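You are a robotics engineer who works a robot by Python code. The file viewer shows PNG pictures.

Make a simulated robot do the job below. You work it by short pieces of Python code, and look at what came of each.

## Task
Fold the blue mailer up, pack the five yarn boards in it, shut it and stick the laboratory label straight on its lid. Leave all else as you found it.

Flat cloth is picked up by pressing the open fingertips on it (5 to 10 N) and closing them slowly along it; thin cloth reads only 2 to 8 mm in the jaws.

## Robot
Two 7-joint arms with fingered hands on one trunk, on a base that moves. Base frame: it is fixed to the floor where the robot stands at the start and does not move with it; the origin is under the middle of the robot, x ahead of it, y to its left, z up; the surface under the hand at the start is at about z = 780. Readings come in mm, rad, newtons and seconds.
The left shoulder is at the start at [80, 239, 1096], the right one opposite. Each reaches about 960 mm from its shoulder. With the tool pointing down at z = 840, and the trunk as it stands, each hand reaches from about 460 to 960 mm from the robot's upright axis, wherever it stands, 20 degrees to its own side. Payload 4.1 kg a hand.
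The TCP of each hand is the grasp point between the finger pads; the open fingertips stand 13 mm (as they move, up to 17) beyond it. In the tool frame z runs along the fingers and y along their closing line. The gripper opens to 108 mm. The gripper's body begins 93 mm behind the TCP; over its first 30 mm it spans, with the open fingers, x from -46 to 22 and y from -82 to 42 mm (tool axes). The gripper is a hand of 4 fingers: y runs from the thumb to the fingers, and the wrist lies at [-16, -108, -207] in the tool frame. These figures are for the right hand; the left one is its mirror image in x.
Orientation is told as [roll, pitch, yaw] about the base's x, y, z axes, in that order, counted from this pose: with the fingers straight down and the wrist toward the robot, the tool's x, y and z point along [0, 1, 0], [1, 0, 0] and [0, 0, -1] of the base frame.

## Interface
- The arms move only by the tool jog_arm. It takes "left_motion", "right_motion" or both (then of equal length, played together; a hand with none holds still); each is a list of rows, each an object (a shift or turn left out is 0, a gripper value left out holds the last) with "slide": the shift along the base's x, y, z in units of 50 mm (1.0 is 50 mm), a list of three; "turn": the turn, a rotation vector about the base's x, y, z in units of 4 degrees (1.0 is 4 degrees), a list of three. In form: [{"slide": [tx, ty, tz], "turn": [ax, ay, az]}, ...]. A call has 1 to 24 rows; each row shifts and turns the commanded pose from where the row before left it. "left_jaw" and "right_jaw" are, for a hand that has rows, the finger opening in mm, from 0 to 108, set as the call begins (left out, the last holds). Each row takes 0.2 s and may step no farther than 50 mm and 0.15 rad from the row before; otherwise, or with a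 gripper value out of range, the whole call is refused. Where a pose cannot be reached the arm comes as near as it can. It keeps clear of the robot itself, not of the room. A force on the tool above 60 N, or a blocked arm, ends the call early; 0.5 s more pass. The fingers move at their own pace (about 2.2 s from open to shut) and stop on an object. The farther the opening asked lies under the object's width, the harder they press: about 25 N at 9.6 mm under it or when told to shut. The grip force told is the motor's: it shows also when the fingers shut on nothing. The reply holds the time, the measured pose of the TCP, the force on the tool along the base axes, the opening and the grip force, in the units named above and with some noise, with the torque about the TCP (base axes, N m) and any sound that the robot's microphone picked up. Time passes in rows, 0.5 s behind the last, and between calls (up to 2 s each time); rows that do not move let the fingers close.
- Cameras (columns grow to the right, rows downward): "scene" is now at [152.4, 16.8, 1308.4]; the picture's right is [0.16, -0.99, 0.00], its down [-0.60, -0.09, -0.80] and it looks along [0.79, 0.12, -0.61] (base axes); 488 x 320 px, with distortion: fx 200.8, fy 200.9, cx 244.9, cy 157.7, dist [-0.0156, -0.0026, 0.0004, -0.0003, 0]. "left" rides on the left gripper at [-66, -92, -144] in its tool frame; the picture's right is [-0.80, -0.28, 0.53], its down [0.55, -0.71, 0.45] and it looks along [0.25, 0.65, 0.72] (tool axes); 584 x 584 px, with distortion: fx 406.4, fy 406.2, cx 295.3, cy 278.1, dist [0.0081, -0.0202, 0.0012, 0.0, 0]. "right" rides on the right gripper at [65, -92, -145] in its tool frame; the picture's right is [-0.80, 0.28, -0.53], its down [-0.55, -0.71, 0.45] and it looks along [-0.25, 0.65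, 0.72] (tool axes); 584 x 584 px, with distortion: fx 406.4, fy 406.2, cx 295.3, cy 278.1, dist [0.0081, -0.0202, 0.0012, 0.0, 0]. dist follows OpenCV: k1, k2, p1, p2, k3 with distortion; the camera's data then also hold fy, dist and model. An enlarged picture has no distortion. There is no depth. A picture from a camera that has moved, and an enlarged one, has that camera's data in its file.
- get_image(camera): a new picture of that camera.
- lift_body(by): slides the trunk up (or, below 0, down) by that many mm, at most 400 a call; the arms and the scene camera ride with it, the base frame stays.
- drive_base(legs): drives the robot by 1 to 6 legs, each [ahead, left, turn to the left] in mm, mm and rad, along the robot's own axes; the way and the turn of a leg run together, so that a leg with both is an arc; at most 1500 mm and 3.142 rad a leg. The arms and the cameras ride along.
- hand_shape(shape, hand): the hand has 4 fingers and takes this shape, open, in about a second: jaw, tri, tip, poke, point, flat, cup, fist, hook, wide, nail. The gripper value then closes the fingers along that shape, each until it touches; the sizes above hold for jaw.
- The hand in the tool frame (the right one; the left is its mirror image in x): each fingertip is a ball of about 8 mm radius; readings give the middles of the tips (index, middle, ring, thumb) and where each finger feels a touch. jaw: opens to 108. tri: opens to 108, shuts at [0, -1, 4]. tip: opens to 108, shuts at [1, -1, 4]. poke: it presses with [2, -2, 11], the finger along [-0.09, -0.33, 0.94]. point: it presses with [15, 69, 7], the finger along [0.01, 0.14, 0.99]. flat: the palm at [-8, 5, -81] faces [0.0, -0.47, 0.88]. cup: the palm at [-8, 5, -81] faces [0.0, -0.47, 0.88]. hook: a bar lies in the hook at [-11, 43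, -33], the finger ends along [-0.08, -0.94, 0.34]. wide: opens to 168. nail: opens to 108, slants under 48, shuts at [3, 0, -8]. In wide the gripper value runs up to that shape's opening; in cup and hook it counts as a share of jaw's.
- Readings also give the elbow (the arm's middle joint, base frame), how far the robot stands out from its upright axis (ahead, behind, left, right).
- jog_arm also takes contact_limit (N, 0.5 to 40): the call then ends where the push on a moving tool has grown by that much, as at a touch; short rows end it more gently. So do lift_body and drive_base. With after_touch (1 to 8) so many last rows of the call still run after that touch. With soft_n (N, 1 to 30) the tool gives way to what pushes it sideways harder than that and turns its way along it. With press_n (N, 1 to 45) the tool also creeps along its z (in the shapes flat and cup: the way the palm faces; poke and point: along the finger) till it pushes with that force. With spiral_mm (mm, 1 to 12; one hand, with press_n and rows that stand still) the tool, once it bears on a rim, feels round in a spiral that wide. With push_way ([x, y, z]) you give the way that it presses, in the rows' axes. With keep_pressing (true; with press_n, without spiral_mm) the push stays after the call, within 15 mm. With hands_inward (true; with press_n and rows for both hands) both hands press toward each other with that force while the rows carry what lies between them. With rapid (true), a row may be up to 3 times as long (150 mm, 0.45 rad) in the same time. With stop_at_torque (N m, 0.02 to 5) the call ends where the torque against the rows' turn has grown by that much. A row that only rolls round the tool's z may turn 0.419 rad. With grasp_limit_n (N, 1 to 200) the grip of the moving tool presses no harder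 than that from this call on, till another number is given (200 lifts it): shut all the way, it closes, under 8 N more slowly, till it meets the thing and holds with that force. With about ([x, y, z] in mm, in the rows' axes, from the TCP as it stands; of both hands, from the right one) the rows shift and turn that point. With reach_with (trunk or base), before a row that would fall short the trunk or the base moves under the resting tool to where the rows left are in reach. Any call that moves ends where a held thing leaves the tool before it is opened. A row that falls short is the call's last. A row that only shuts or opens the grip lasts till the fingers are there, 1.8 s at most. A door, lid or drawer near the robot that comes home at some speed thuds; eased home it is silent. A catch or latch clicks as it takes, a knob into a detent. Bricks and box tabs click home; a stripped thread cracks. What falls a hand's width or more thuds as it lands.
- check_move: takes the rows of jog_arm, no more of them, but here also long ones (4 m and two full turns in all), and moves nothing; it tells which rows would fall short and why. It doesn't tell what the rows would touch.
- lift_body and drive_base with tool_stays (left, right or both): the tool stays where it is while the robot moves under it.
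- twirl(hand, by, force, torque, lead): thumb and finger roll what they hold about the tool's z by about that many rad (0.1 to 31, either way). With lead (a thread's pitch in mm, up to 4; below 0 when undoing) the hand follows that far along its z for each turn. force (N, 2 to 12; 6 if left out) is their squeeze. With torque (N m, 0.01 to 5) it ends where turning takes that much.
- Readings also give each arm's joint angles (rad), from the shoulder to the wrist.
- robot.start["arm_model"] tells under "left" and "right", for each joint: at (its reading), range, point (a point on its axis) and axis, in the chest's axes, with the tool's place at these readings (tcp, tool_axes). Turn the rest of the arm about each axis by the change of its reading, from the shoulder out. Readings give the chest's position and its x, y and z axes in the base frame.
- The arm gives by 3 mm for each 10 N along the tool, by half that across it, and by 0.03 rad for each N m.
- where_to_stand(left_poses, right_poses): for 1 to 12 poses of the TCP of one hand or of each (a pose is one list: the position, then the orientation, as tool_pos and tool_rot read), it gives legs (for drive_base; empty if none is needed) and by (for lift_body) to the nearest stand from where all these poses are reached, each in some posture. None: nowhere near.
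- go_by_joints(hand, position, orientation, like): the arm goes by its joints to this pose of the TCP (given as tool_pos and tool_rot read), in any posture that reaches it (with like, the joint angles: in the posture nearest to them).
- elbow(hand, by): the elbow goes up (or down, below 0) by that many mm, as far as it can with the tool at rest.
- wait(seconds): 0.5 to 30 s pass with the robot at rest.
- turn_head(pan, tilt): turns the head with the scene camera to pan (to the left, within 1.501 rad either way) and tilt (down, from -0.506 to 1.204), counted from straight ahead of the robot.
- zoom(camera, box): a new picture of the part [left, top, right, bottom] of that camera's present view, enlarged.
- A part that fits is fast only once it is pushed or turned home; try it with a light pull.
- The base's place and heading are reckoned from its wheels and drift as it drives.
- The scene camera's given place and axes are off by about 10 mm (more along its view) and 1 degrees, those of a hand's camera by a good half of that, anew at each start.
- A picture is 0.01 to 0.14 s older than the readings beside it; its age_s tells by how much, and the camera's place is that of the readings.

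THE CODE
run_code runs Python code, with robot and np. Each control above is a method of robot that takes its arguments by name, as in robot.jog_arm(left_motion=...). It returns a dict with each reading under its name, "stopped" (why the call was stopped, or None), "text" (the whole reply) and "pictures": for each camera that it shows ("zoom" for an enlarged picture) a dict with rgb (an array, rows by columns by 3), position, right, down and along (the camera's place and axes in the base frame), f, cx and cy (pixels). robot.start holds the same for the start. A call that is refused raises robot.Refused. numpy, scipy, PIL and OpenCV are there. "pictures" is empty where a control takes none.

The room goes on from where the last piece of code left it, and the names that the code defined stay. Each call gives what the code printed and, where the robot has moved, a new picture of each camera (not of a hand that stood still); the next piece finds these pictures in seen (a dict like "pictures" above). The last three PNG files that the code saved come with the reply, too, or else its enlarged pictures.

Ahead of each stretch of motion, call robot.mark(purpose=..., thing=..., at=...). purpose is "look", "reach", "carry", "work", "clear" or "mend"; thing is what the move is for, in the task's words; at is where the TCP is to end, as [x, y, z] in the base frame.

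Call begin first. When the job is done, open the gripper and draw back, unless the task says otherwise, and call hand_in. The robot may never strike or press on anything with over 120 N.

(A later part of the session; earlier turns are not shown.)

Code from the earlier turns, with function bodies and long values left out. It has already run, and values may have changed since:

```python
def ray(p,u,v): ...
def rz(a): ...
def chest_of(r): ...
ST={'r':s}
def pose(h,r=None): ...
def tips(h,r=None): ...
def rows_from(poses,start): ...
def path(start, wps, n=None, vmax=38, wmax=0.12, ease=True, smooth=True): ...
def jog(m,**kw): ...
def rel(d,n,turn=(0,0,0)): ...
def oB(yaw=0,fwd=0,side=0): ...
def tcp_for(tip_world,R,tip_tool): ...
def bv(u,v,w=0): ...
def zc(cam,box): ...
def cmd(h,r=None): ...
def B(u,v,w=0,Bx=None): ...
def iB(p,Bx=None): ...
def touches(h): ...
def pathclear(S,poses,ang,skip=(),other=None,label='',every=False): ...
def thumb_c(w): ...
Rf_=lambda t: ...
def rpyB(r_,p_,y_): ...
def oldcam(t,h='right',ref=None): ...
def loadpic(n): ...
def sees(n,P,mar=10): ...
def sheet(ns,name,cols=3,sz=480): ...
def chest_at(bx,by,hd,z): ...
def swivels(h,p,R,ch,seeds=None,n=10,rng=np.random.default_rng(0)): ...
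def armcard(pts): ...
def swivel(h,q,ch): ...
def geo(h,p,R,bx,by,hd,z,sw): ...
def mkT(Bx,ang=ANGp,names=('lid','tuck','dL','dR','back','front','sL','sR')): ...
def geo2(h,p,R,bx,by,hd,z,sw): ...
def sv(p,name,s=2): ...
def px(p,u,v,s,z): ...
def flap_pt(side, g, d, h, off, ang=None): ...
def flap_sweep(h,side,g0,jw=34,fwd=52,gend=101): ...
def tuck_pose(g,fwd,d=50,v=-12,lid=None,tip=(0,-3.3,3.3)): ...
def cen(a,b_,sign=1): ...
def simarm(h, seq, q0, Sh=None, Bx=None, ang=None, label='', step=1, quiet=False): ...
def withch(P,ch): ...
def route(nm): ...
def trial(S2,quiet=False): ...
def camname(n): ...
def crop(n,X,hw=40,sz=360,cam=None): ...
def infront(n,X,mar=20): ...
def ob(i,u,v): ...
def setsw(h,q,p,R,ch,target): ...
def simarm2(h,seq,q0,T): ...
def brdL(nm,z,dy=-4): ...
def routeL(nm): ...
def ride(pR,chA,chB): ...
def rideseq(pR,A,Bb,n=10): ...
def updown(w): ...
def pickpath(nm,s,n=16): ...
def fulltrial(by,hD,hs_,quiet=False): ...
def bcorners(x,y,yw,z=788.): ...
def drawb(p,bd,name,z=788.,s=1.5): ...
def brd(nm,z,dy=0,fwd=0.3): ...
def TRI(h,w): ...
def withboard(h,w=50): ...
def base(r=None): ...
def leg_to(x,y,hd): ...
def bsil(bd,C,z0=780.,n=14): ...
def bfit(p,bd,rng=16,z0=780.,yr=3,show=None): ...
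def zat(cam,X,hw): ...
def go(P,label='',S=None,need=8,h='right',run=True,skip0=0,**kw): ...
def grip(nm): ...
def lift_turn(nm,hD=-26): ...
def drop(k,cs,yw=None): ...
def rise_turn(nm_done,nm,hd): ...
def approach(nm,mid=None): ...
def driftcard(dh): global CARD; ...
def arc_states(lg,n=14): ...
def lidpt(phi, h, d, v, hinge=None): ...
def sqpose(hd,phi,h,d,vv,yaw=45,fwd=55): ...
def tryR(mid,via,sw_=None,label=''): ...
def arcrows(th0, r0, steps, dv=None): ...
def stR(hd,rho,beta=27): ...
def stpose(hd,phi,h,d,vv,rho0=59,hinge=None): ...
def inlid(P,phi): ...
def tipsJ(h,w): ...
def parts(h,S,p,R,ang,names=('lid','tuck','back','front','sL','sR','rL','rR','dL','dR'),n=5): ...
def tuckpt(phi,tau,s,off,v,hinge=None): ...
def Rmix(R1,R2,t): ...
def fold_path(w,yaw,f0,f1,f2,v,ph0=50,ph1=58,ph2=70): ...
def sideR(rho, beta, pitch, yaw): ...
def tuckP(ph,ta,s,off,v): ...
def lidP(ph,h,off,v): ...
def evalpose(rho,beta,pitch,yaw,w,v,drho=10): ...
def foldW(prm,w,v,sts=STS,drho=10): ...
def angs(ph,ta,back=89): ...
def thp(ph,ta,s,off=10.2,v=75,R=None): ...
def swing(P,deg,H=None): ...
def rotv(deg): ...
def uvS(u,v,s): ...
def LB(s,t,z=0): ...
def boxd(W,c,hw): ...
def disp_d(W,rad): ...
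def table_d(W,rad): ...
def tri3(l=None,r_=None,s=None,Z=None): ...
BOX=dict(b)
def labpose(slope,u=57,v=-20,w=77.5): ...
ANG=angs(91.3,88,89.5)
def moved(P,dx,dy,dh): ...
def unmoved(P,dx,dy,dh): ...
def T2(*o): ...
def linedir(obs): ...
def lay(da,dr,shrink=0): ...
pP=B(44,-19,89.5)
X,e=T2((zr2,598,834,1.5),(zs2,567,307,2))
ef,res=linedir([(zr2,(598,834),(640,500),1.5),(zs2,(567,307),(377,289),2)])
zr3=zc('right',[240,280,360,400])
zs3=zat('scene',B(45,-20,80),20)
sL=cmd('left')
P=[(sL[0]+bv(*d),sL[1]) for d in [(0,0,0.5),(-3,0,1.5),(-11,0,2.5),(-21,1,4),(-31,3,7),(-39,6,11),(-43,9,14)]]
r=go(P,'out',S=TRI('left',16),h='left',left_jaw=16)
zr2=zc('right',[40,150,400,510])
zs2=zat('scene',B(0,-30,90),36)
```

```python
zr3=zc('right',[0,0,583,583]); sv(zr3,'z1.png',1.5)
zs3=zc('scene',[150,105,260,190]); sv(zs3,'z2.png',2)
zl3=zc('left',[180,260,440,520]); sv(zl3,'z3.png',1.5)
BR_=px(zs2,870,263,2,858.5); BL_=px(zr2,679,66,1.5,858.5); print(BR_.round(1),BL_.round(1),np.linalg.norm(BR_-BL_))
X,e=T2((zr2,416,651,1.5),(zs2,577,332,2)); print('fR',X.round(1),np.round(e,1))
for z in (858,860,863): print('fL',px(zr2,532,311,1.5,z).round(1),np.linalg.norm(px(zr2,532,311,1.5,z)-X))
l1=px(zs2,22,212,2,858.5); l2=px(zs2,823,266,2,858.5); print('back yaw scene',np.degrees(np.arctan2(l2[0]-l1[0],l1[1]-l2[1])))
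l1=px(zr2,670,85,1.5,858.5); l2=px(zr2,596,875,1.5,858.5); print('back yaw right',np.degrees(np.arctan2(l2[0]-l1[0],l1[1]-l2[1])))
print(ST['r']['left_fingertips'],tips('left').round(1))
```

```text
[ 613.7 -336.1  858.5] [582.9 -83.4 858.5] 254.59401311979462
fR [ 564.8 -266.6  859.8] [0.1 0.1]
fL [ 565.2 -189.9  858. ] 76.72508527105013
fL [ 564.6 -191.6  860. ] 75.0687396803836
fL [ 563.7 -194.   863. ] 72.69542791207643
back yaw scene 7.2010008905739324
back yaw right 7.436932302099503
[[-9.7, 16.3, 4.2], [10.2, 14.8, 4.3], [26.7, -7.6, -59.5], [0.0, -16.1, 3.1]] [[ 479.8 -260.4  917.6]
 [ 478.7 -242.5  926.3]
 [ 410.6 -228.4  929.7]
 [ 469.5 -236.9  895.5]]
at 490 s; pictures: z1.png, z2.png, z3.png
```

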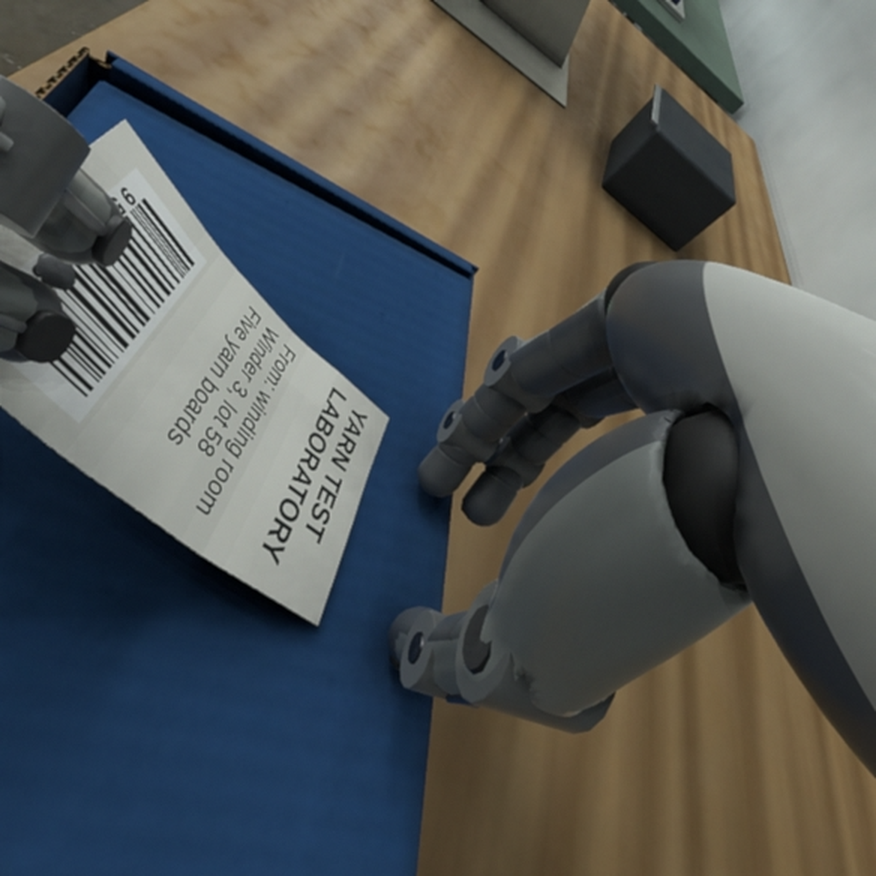

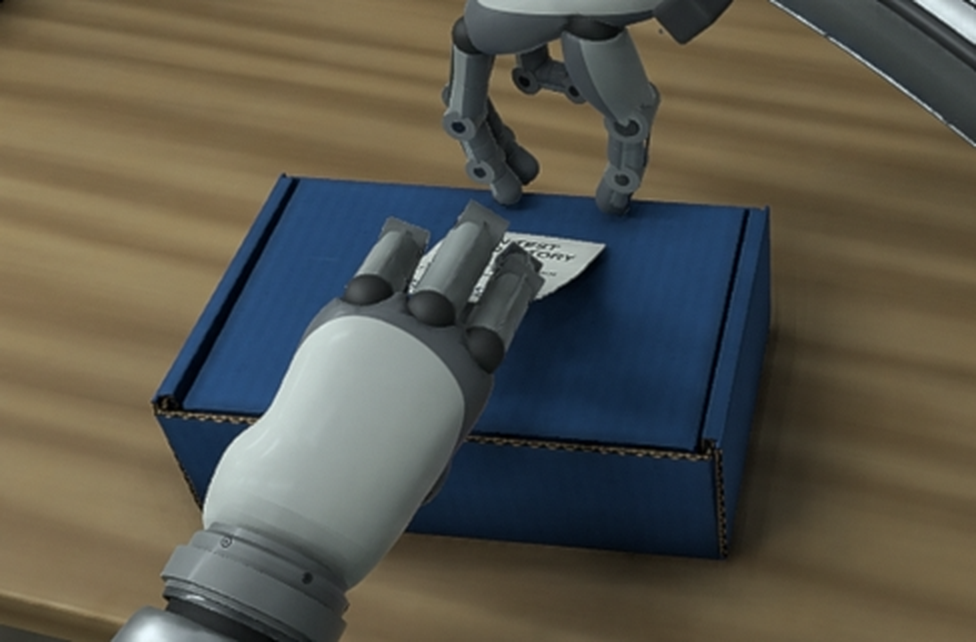

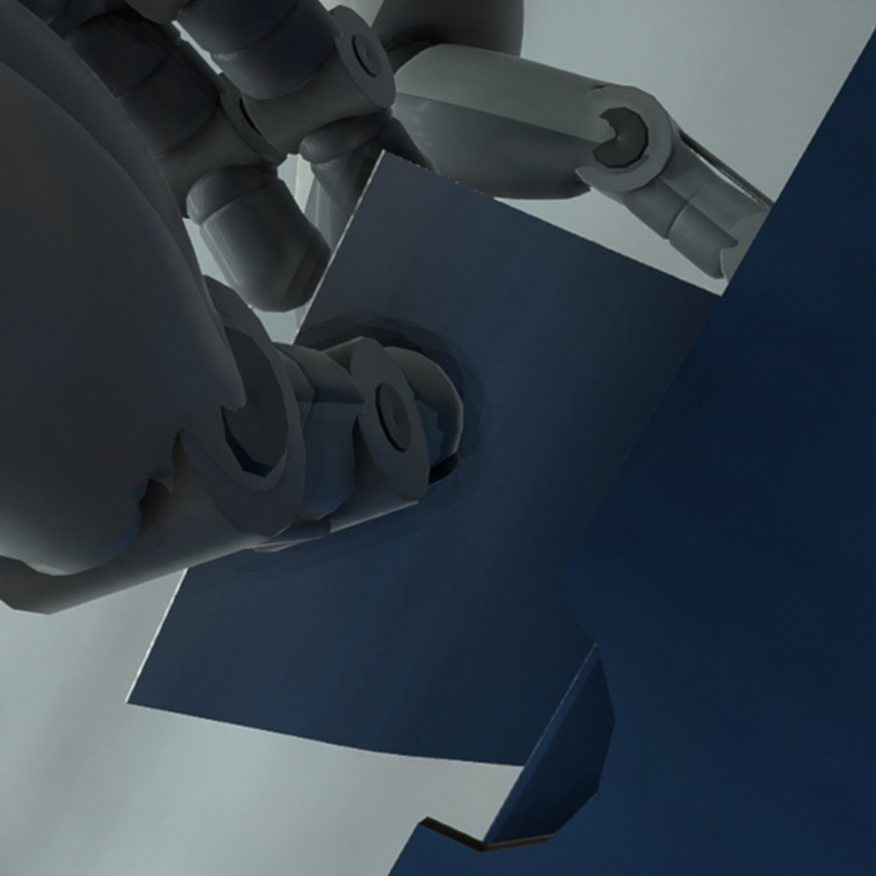

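```python
cs={'BL':px(zs3,283,174,2,858.5),'BR':px(zs3,769,207,2,858.5),'FR':px(zs3,721,441,2,858.5),'FL':px(zs3,155,396,2,858.5)}
print({k:v.round(1) for k,v in cs.items()})
BLt,e=T2((zs3,283,174,2),(zr3,479,269,1.5)); print('BL',BLt.round(1),e)
FLt,e=T2((zs3,155,396,2),(zr3,106,52,1.5)); print('FL',FLt.round(1),e)
print('left side yaw',np.degrees(np.arctan2(*(BLt-FLt)[1::-1])),'right side',np.degrees(np.arctan2(*(cs['BR']-cs['FR'])[1::-1])))
BOX.update(yaw=7.1); BOX['c']=((BLt+BR_)/2-rz(7.1)@np.array([82.5,0,0]))[:2]; print(BOX)
nL,e=T2((zr3,126,120,1.5),(zl3,127,702,1.5)); print('nL',iB(nL).round(1),np.round(e,1))
fL=px(zr3,389,418,1.5,858.6); fR=T2((zr2,416,651,1.5),(zs2,577,332,2))[0]; print('fL',iB(fL).round(1),'fR',iB(fR).round(1),'len',np.linalg.norm(fL-nL))
C_,d_=ray(zl3,*uvS(384,151,1.5)); XX=C_+np.linspace(100,260,1601)[:,None]*d_/np.linalg.norm(d_); dd=np.abs(np.linalg.norm(XX-nL,axis=1)-76)+np.abs(np.linalg.norm(XX-fR,axis=1)-113.5); nR=XX[dd.argmin()]; print('nR',iB(nR).round(1),dd.min())
tc=touches('left')[3]; print('thumb ball',iB(tips('left')[3]).round(1))
en=(nL-nR)/np.linalg.norm(nL-nR); print('thumb across',(B(*tc)-(nL+nR)/2)@en,'to far mid',np.linalg.norm(B(*tc)-(fL+fR)/2))
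print(iB(tips('right')).round(1))
```

```text
{'BL': array([581.4, -85. , 858.5]), 'BR': array([ 612.9, -336.3,  858.5]), 'FR': array([ 453.5, -356.1,  858.5]), 'FL': array([ 421.2, -104.7,  858.5])}
BL [582.8 -83.8 858. ] [np.float64(0.6300340397095717), np.float64(0.630034039709543)]
FL [ 418.4 -107.9  861.1] [np.float64(0.8120842370103457), np.float64(0.812084237010467)]
left side yaw 8.321914362277408 right side 7.06881482432019
{'c': array([ 516.38, -220.18]), 'yaw': 7.1, 'z': 781.8, 'roll': 0, 'pitch': 0}
nL [-49.5  36.7 124.6] [1.2 1.2]
fL [51.9 23.5 76.8] fR [ 42.4 -52.1  78. ] len 112.89307452836788
nR [-58.8 -38.3 127.7] 0.3464094926369228
  touches(box) left [None, None, None, [-45.4, -11.3, 119.9]]
thumb ball [-48.6 -10.8 113.7]
thumb across -9.078053412129933 to far mid 101.86890072383189
[[ 70.5   2.9  86.9]
 [ 88.4  -1.9  87.1]
 [ 97.3 -39.4 149.1]
 [ 70.1 -50.9  87.2]]
at 490 s; pictures: none, as the robot has not moved
```

```python
r=ST['r']; ch=chest_of(r); qL=np.array(r['left_joint angles']); qR=np.array(r['right_joint angles']); sL=cmd('left'); sR=pose('right')
tc0=B(*tc); tct=(tc0-sL[0])@sL[1]
h1=36.0; tgt=B(56.5-np.sqrt(101.6**2-h1**2),-22.8,77+h1)
R1_=rz(7.2)@sL[1]; P1_=(tcp_for(tgt,R1_,tct),R1_); print(iB(tgt),parts('left',TRI('left',16),*P1_,ANG,n=3))
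n=8; PL=path(sL,[P1_],n=n)
RP=oB(81,0.3,0); pP=B(37,-13.5,89.3)
PR=path(sR,[(sR[0]+bv(-3,0,12),None),(pP+bv(6,0,20),RP),(pP+[0,0,16],RP)],n=n)
pathclear(TRI('left',16),PL,ANG,label='L',other=(TRI('right',36),PR))
simarm('left',withch(PL,ch),qL,Sh=TRI('left',16),ang=ANG); simarm('right',withch(PR,ch),qR,Sh=TRI('right',36),ang=ANG)
m={'left_motion':rows_from(PL,sL),'right_motion':rows_from(PR,sR)}
t=robot.check_move(**m)['text']; print(t[:22]); assert 'fall short' not in t
robot.mark(purpose='mend',thing='laboratory label',at=[float(x) for x in P1_[0]])
r=jog(m); touches('left')
zr2=zc('right',[60,130,420,490]); zs2=zat('scene',B(15,-20,85),36)
sv(zr2,'z2.png',1.5); sv(zs2,'z3.png',2)
```

```text
[-38.51 -22.8  113.  ] [(10.0, 'thumb', 'front', '11/20'), (46.5, 'index', 'lid', '16/17'), (56.0, 'middle', 'lid', '18/19')]
L [(0, 17.6, 'thumb', 'front'), (1, 16.1, 'thumb', 'front'), (2, 14.7, 'thumb', 'front'), (3, 13.5, 'thumb', 'front'), (4, 12.4, 'thumb', 'front'), (5, 11.3, 'thumb', 'front'), (6, 10.5, 'thumb', 'front'), (7, 10.0, 'thumb', 'front')]
 q [-0.03 -0.04 -0.29  1.92 -0.52  0.01 -0.09] sw [ -4. 439.] elb [ -66. -302.  761.] {'card': (593, 0), 'box': (133, 7), 'table': (80, 7), 'hcard': (595, 0), 'hbox': (10, 6), 'hdisp': (563, 0), 'wall': (581, 7), 'marg': (36, 7), 'err': (0, 7)}
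 q [ 1.18  0.14 -0.73  1.2   1.12 -1.27 -0.29] sw [ 45. 663.] elb [ 379. -615. 1018.] {'card': (667, 5), 'box': (172, 0), 'table': (176, 7), 'hcard': (541, 5), 'hbox': (6, 0), 'hdisp': (470, 0), 'wall': (434, 0), 'marg': (54, 0), 'err': (0, 7)}
every row is in reach

t 491.6 stopped: None
  left pos [479.9, -255.2, 903.6] rpy [ 66.7 -56.7 -52.8] F [-0.9, -0.4, -0.4] T [0.01, 0.02, -0.01] w 17.4 g 0.1
  right pos [553.8, -228.0, 887.6] rpy [-0.1 -0.5 88.3] F [-0.2, 0.3, -0.2] T [-0.01, -0.03, -0.01] w 36.5 g 0.1
  > left_touch: [-, -, -, [3.0, -11.7, 5.2]]
  > left joints allow a turn about the tool's z of: [4.538, 0.0]
  > right joints allow a turn about the tool's z of: [2.269, -0.524]
  touches(box) left [None, None, None, [-38.9, -21.2, 112.4]]
at 492 s; pictures: scene, right, left, z2.png, z3.png
```

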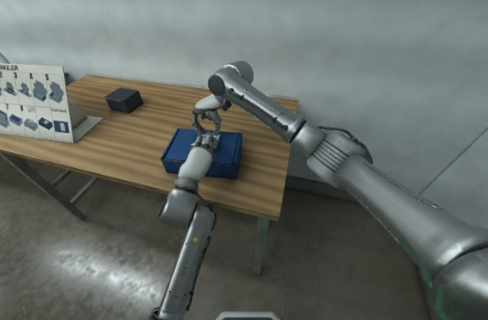

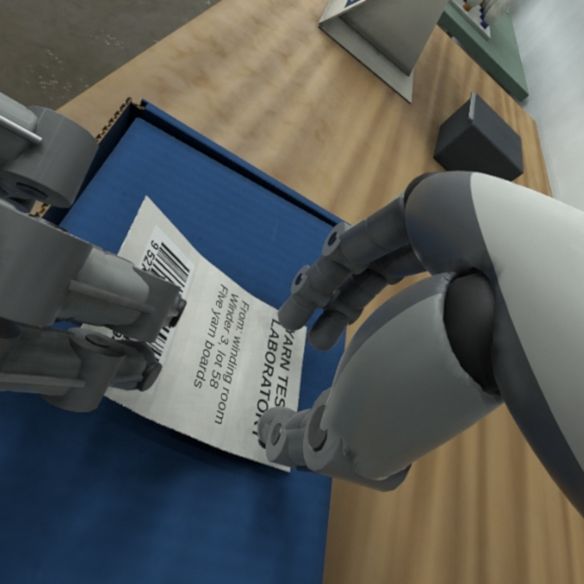

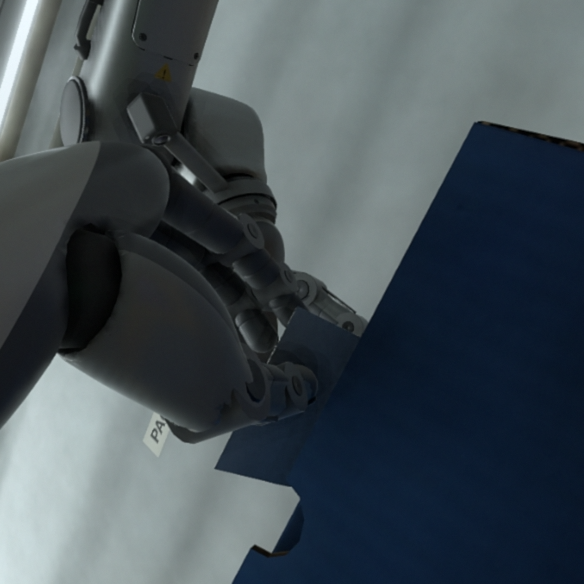

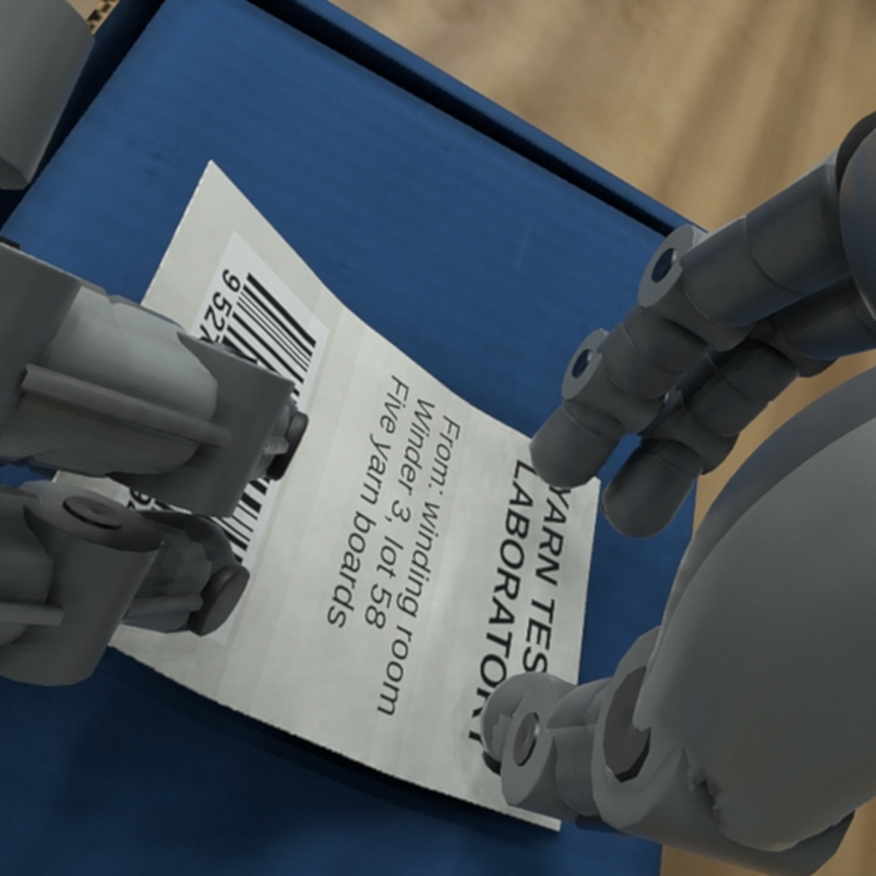

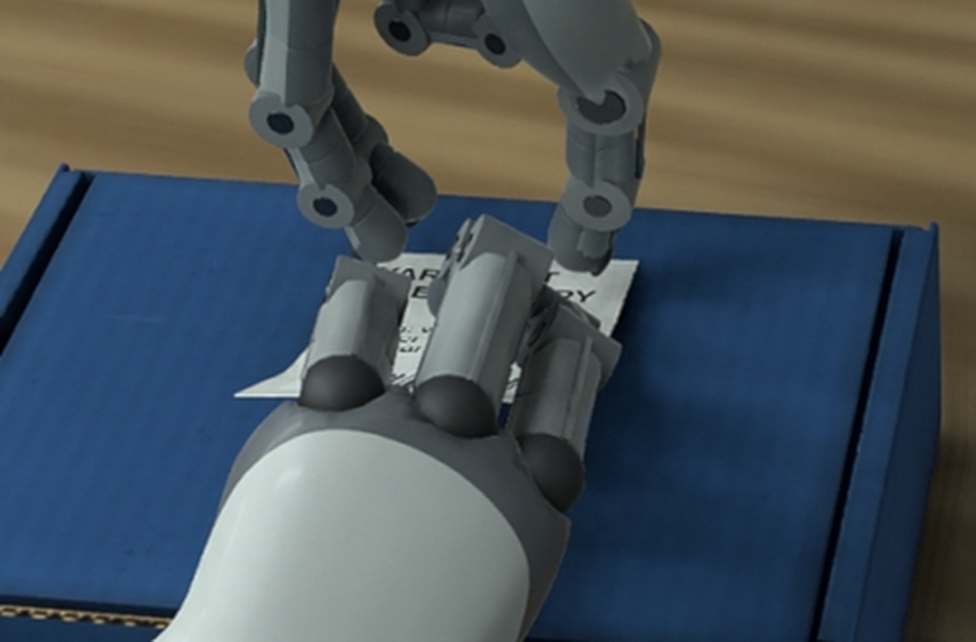

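```python
fR,e=T2((zr2,559,831,1.5),(zs2,638,261,2)); print('fR',iB(fR).round(1),np.round(e,1))
nL,e=T2((zr2,211,159,1.5),(zs2,235,395,2)); print('nL',iB(nL).round(1),np.round(e,1))
for w_ in (76.8,78,80,82): X=px(zr2,599,479,1.5,781.8+w_); d=X-fR; print(w_,'fL',iB(X).round(1),'len',np.linalg.norm(d).round(1),'yaw',np.degrees(np.arctan2(-d[0],d[1])).round(1))
ef,res=linedir([(zr2,(559,831),(599,479),1.5),(zs2,(638,261),(400,253),2)]); print('yaw',np.degrees(np.arctan2(-ef[0],ef[1])).round(2),'roll',np.degrees(np.arcsin(ef[2])).round(2))
l1=px(zs2,92,172,2,858.5); l2=px(zs2,892,227,2,858.5); print('back yaw scene',np.degrees(np.arctan2(l2[0]-l1[0],l1[1]-l2[1])),iB(l1).round(1),iB(l2).round(1))
l1=px(zr2,695,492,1.5,858.5); l2=px(zr2,661,870,1.5,858.5); print('back yaw right',np.degrees(np.arctan2(l2[0]-l1[0],l1[1]-l2[1])),iB(l1).round(1),iB(l2).round(1))
print('BL',iB(px(zs2,62,164,2,858.5)).round(1),'BR',iB(px(zs2,937,223,2,858.5)).round(1))
print(iB(tips('right')).round(1))
```

```text
fR [ 55.7 -47.5  77.5] [0.1 0.1]
nL [-53.2  24.  118.9] [0.3 0.3]
76.8 fL [51.9 29.  76.8] len 76.6 yaw 10.0
78 fL [51.2 28.1 78. ] len 75.8 yaw 10.5
80 fL [50.1 26.8 80. ] len 74.6 yaw 11.4
82 fL [49.  25.4 82. ] len 73.4 yaw 12.3
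yaw 10.25 roll -0.06
back yaw scene 7.0921826795736065 [ 79.  116.8  76.7] [  79.  -114.8   76.7]
back yaw right 7.726672053561609 [79.5 38.  76.7] [ 80.4 -48.4  76.7]
BL [ 81.7 126.7  76.7] BR [  82.1 -127.    76.7]
[[ 31.4  15.5 101.9]
 [ 49.5  11.9 102.1]
 [ 61.3 -23.7 164.7]
 [ 34.4 -38.9 102.2]]
at 492 s; pictures: none, as the robot has not moved
```

```python
sL=cmd('left'); sR=cmd('right'); Pv=B(23,27.5,77)
def piv(d): return (Pv+rz(d)@(sL[0]-Pv),rz(d)@sL[1])
PL=[piv(-0.8),piv(-1.9),piv(-2.7),piv(-2.7)]
pP=B(34.5,-11,89.3); PR=path(sR,[(pP+[0,0,13],RP)],n=4)
m={'left_motion':rows_from(PL,sL),'right_motion':rows_from(PR,sR)}
robot.mark(purpose='mend',thing='laboratory label',at=[float(x) for x in PL[-1][0]])
r=jog(m); touches('left')
zr2=zc('right',[60,130,420,490]); zs2=zat('scene',B(15,-20,85),36)
sv(zr2,'z2.png',1.5); sv(zs2,'z3.png',2)
```

```text
t 493.7 stopped: None
  left pos [477.8, -253.4, 903.1] rpy [ 66.3 -56.8 -55.3] F [-0.3, -0.4, 0.6] T [0.01, 0.02, -0.03] w 14.5 g 0.0
  right pos [551.1, -226.6, 884.7] rpy [-0.2 -0.1 88.2] F [0.0, -0.4, 0.2] T [0.0, -0.02, 0.04] w 36.5 g 0.1
  > left_touch: [-, -, -, [3.6, -11.2, 6.9]]
  > left joints allow a turn about the tool's z of: [4.538, -0.175]
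  > right joints allow a turn about the tool's z of: [2.269, -0.524]
  touches(box) left [None, None, None, [-38.6, -18.8, 112.2]]
at 494 s; pictures: scene, right, left, z2.png, z3.png
```

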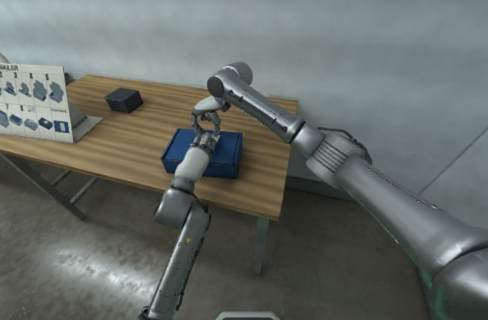

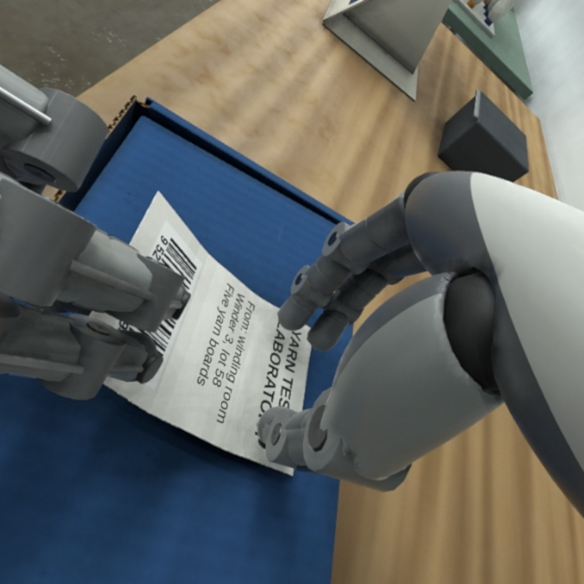

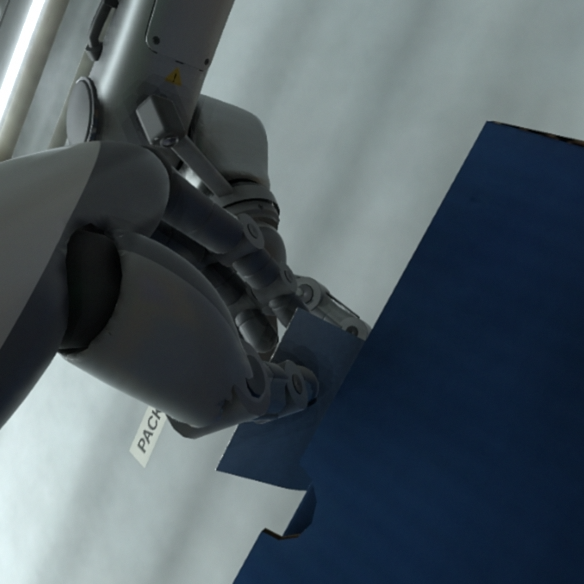

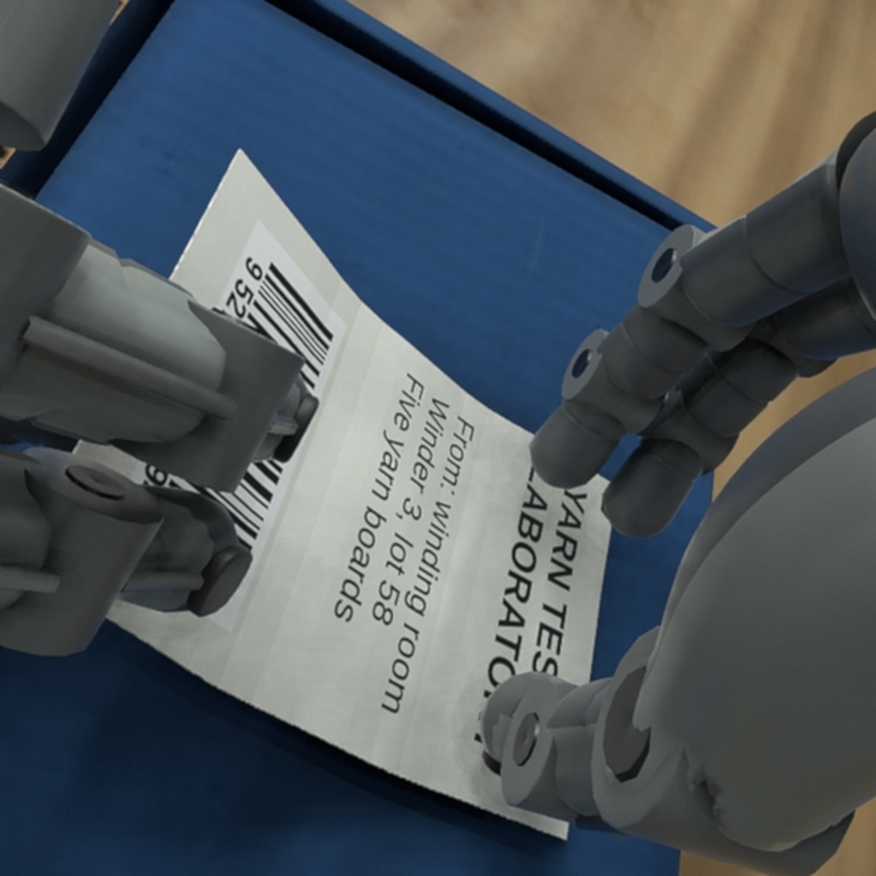

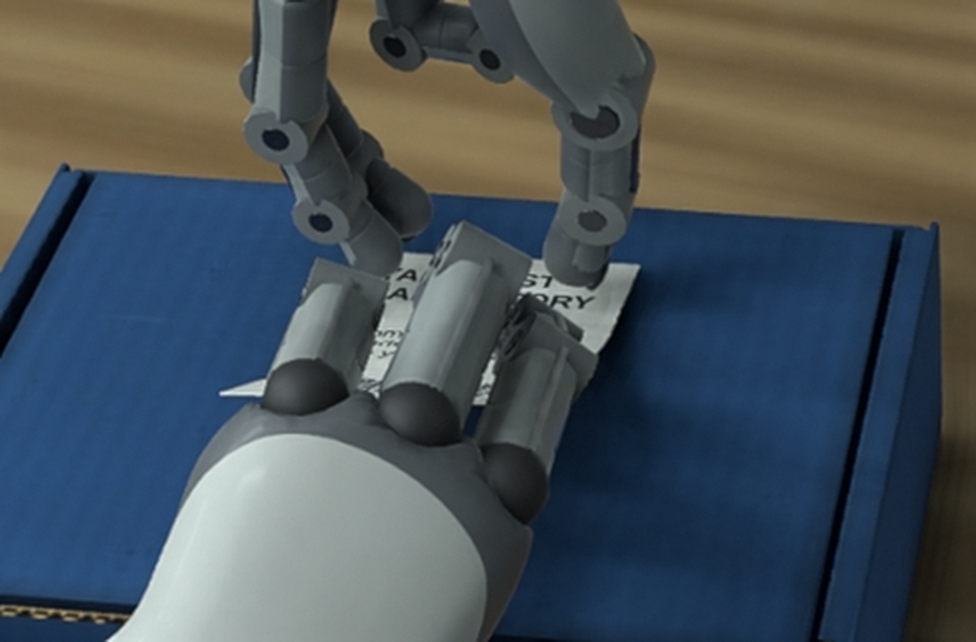

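```python
fR,e=T2((zr2,566,839,1.5),(zs2,641,265,2)); print('fR',iB(fR).round(1),np.round(e,1))
nL,e=T2((zr2,240,148,1.5),(zs2,220,393,2)); print('nL',iB(nL).round(1),np.round(e,1))
ef,res=linedir([(zr2,(566,839),(610,530),1.5),(zs2,(641,265),(404,253),2)]); print('yaw',np.degrees(np.arctan2(-ef[0],ef[1])).round(2),'roll',np.degrees(np.arcsin(ef[2])).round(2))
print('left edge pt',iB(px(zr2,601,475,1.5,858.8)).round(1),iB(px(zr2,505,420,1.5,858.8)).round(1))
l1=px(zr2,713,478,1.5,858.5); l2=px(zr2,679,872,1.5,858.5); print('back yaw right',np.degrees(np.arctan2(l2[0]-l1[0],l1[1]-l2[1])),iB(l1).round(1),iB(l2).round(1))
```

```text
fR [ 51.6 -49.2  79.5] [0. 0.]
nL [-52.1  28.1 117.7] [0.2 0.2]
yaw 7.46 roll -1.15
left edge pt [47.3 27.6 77. ] [21.1 29.8 77. ]
back yaw right 7.510972049688691 [78.8 41.5 76.7] [ 79.5 -48.   76.7]
at 494 s; pictures: none, as the robot has not moved
```

```python
robot.mark(purpose='work',thing='laboratory label',at=[float(x) for x in pP])
r=jog({'right_motion':rel([0,0,-10],3)+rel([0,0,0],7)},press_n=15,keep_pressing=True)
print(iB(pose('right')[0]).round(1)); touches('right'); touches('left')
zr2=zc('right',[60,130,420,490]); zs2=zat('scene',B(15,-20,85),36)
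sv(zr2,'z2.png',1.5); sv(zs2,'z3.png',2)
```

```text
t 496.2 stopped: None
  left pos [476.6, -253.3, 903.3] rpy [ 66.4 -56.8 -55.3] F [-0.3, 0.3, -0.5] T [0.0, 0.02, 0.01] w 17.4 g 0.0
  right pos [551.0, -227.0, 870.9] rpy [-0.3 -0.1 88.2] F [0.9, -1.7, 15.6] T [-0.07, 0.05, -0.02] w 34.0 g 0.9
  > left_mean force: [0.03, 0.13, 0.08]
  > right_mean force: [0.08, -2.05, 16.27]
  > right_touch: [[6.7, 22.6, 12.3], [-11.6, 21.0, 11.7], -, [1.6, -26.5, 11.4]]
  > right joints allow a turn about the tool's z of: [2.094, -0.524]
[ 33.5 -11.   89.1]
  touches(box) right [[30.4, 12.3, 76.8], [48.3, 7.9, 77.5], None, [27.9, -37.0, 77.7]]
  touches(box) left []
at 496 s; pictures: scene, right, z2.png, z3.png
```

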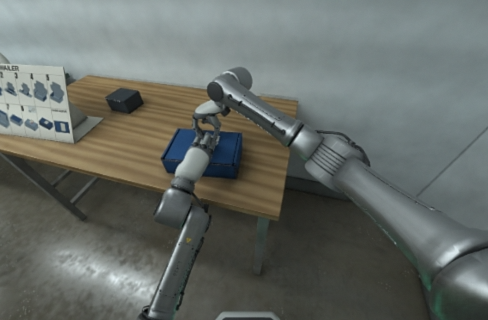

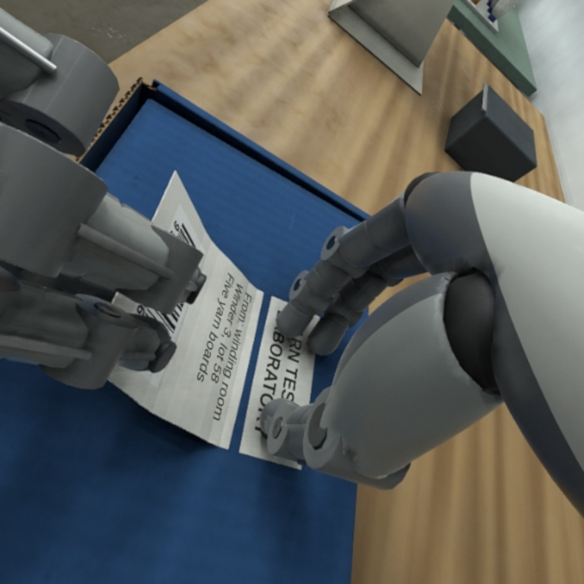

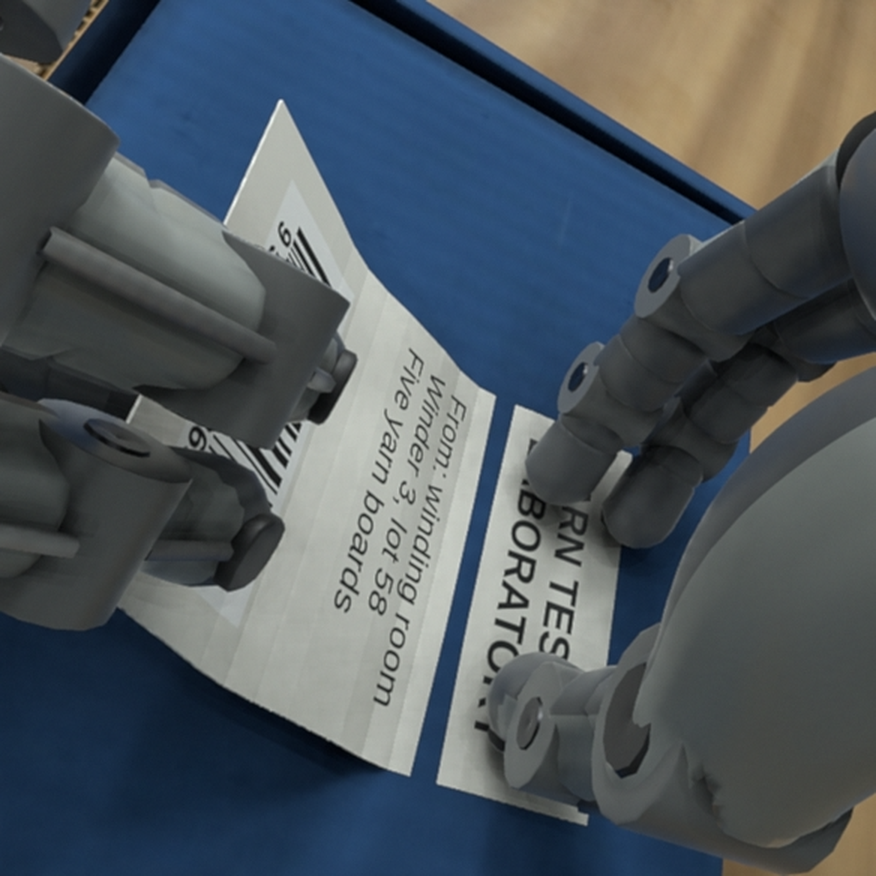

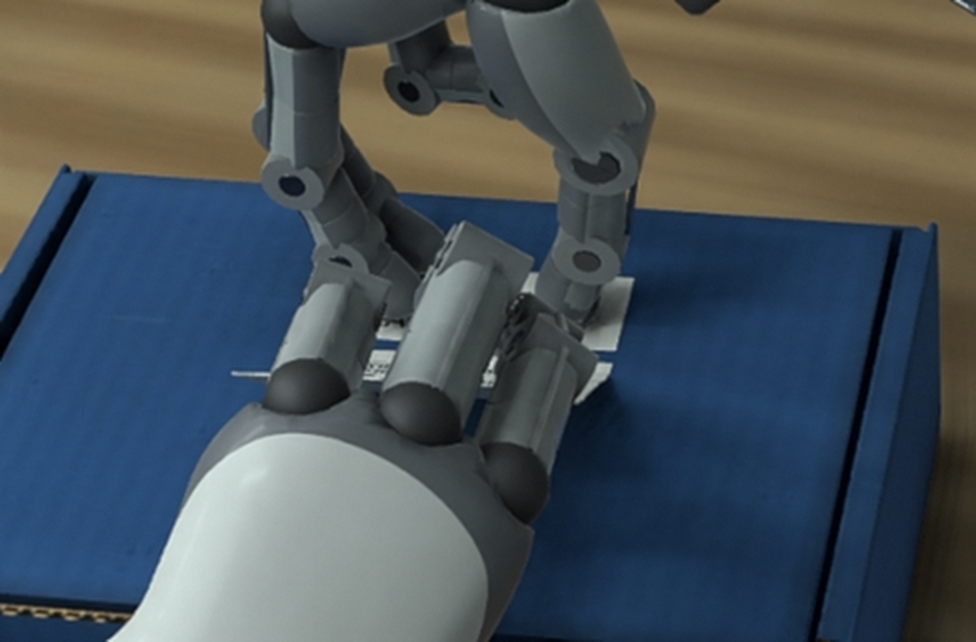

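```python
r=ST['r']; sL=cmd('left'); tb=np.array(r['left_fingertips'][3]); b0_=iB(sL[0]+sL[1]@tb); print(b0_)
P=[]
for du,dw_,dr in [(-2,-1.5,-2.5),(-5,-3.5,-6),(-9,-5.5,-10),(-13,-7,-14),(-18,-8,-17),(-24,-8.5,-19),(-30,-8.5,-20),(-35,-8,-20)]:
    R=rotv(dr)@sL[1]; P.append((tcp_for(B(*(b0_+[du,0,dw_])),R,tb),R))
pathclear(TRI('left',16),P,ANG,label='L',other=(TRI('right',36),[pose('right')]))
robot.mark(purpose='clear',thing='laboratory label',at=[float(x) for x in P[-1][0]])
r=go(P,'out',S=TRI('left',16),h='left',contact_limit=6); touches('left'); touches('right'); print(r['right_ft_force'],iB(tips('left')[3]).round(1))
zr2=zc('right',[20,110,400,490]); zs2=zat('scene',B(0,-20,85),36)
sv(zr2,'z2.png',1.5); sv(zs2,'z3.png',2)
```

```text
[-44.4  -19.82 107.1 ]
L [(0, 10.9, 'thumb', 'front'), (1, 11.0, 'thumb', 'front'), (2, 10.7, 'thumb', 'front'), (3, 10.3, 'thumb', 'front'), (4, 11.0, 'thumb', 'front'), (5, 12.5, 'thumb', 'front'), (6, 13.8, 'thumb', 'front'), (7, 14.9, 'thumb', 'front')]
out q [ 0.03  0.28 -0.49  2.18 -0.35 -0.6   0.07] sw [ 18. 371.] elb [ -71. -185.  774.] {'card': (615, 0), 'box': (138, 0), 'table': (91, 0), 'hcard': (608, 0), 'hbox': (10, 3), 'hdisp': (568, 0), 'wall': (586, 0), 'marg': (33, 7), 'err': (0, 7)}
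t 499.0 stopped: None
  left pos [450.1, -254.9, 895.3] rpy [ 41.4 -44.6 -35.6] F [-0.5, 0.6, 0.5] T [0.01, 0.01, 0.0] w 17.4 g 0.1
  > right_touch: [[7.1, 22.6, 11.8], [-12.2, 20.9, 12.1], -, [2.1, -27.7, 11.9]]
  > left joints allow a turn about the tool's z of: [4.887, -0.349]
  q [0.03, 0.267, -0.487, 2.19, -0.356, -0.6, 0.059] [ 17. 369.] elbow [-69.4, -190.5, 775.4]
  touches(box) left []
  touches(box) right [[30.1, 12.4, 77.4], [49.0, 7.8, 77.2], None, [27.3, -38.0, 77.1]]
[0.6, -1.3, 14.8] [-75.7 -18.2 100.2]
at 499 s; pictures: scene, left, z2.png, z3.png
```

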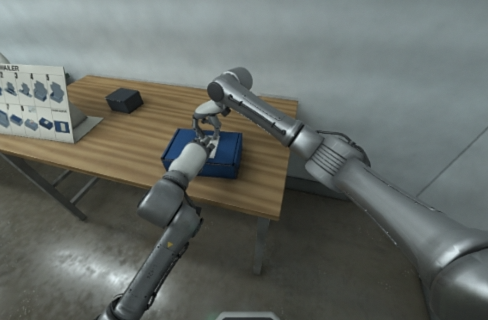

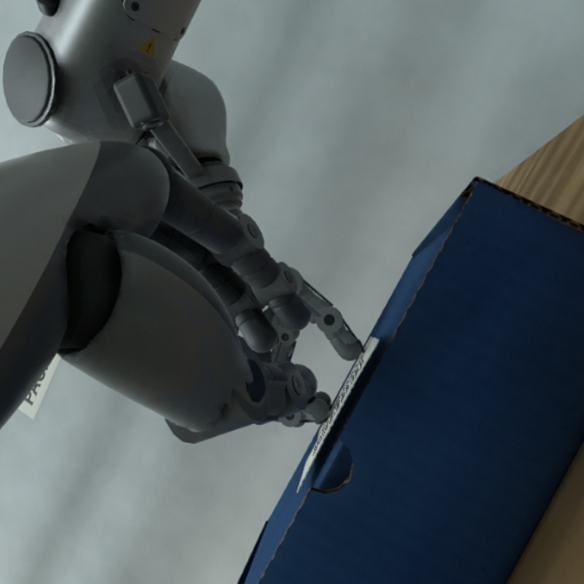

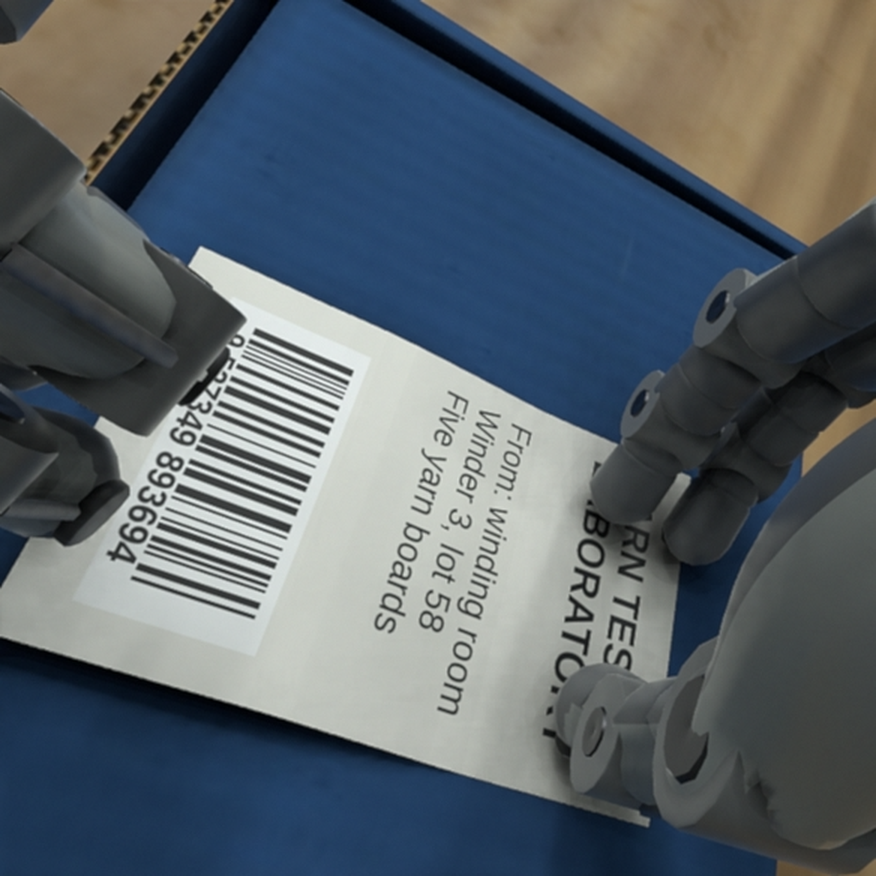

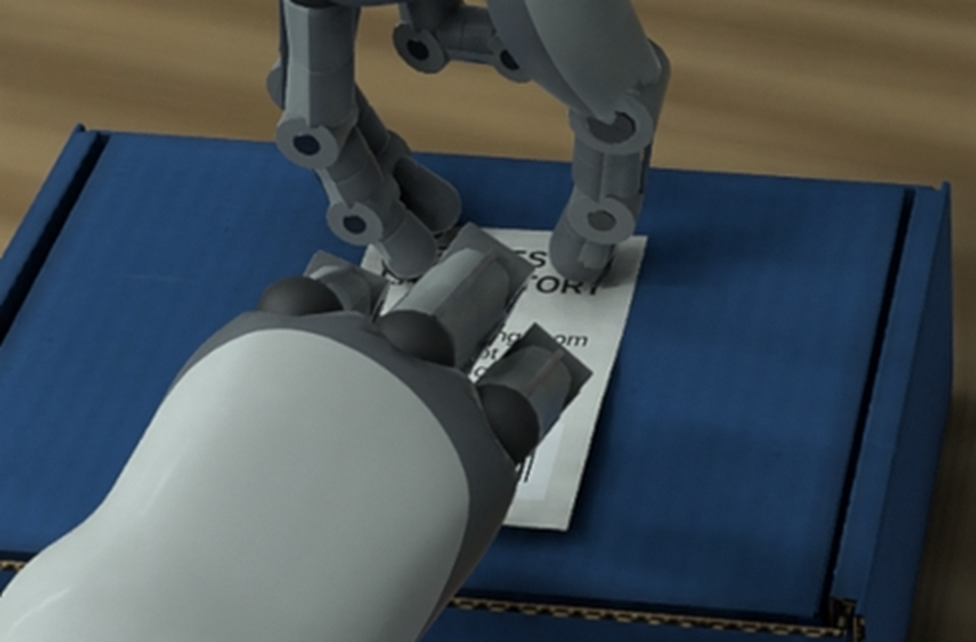

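```python
sv(zat('right',B(45,-45,77),45),'z1.png',1.5); sv(zat('scene',B(40,-40,77),14),'z2.png',2)
r=ST['r']; ch=chest_of(r); qL=np.array(r['left_joint angles']); qR=np.array(r['right_joint angles']); sL=cmd('left'); sR=cmd('right')
print('right cmd',iB(sR[0]).round(1),'meas',iB(pose('right')[0]).round(1))
nR,e=T2((zs2,567,531,2),(zr2,-22,631,1.5)); print('nR approx',iB(nR).round(1),'nL',iB(px(zr2,201,246,1.5,858.5)).round(1),'fR',iB(T2((zs2,647,237,2),(zr2,649,826,1.5))[0]).round(1))
```

```text
right cmd [ 33.6 -10.8  84.7] meas [ 33.6 -11.1  89.1]
nR approx [-64.4 -51.6  77.6] nL [-67.   24.7  76.7] fR [ 48.  -48.1  78. ]
at 499 s; pictures: z1.png, z2.png
```

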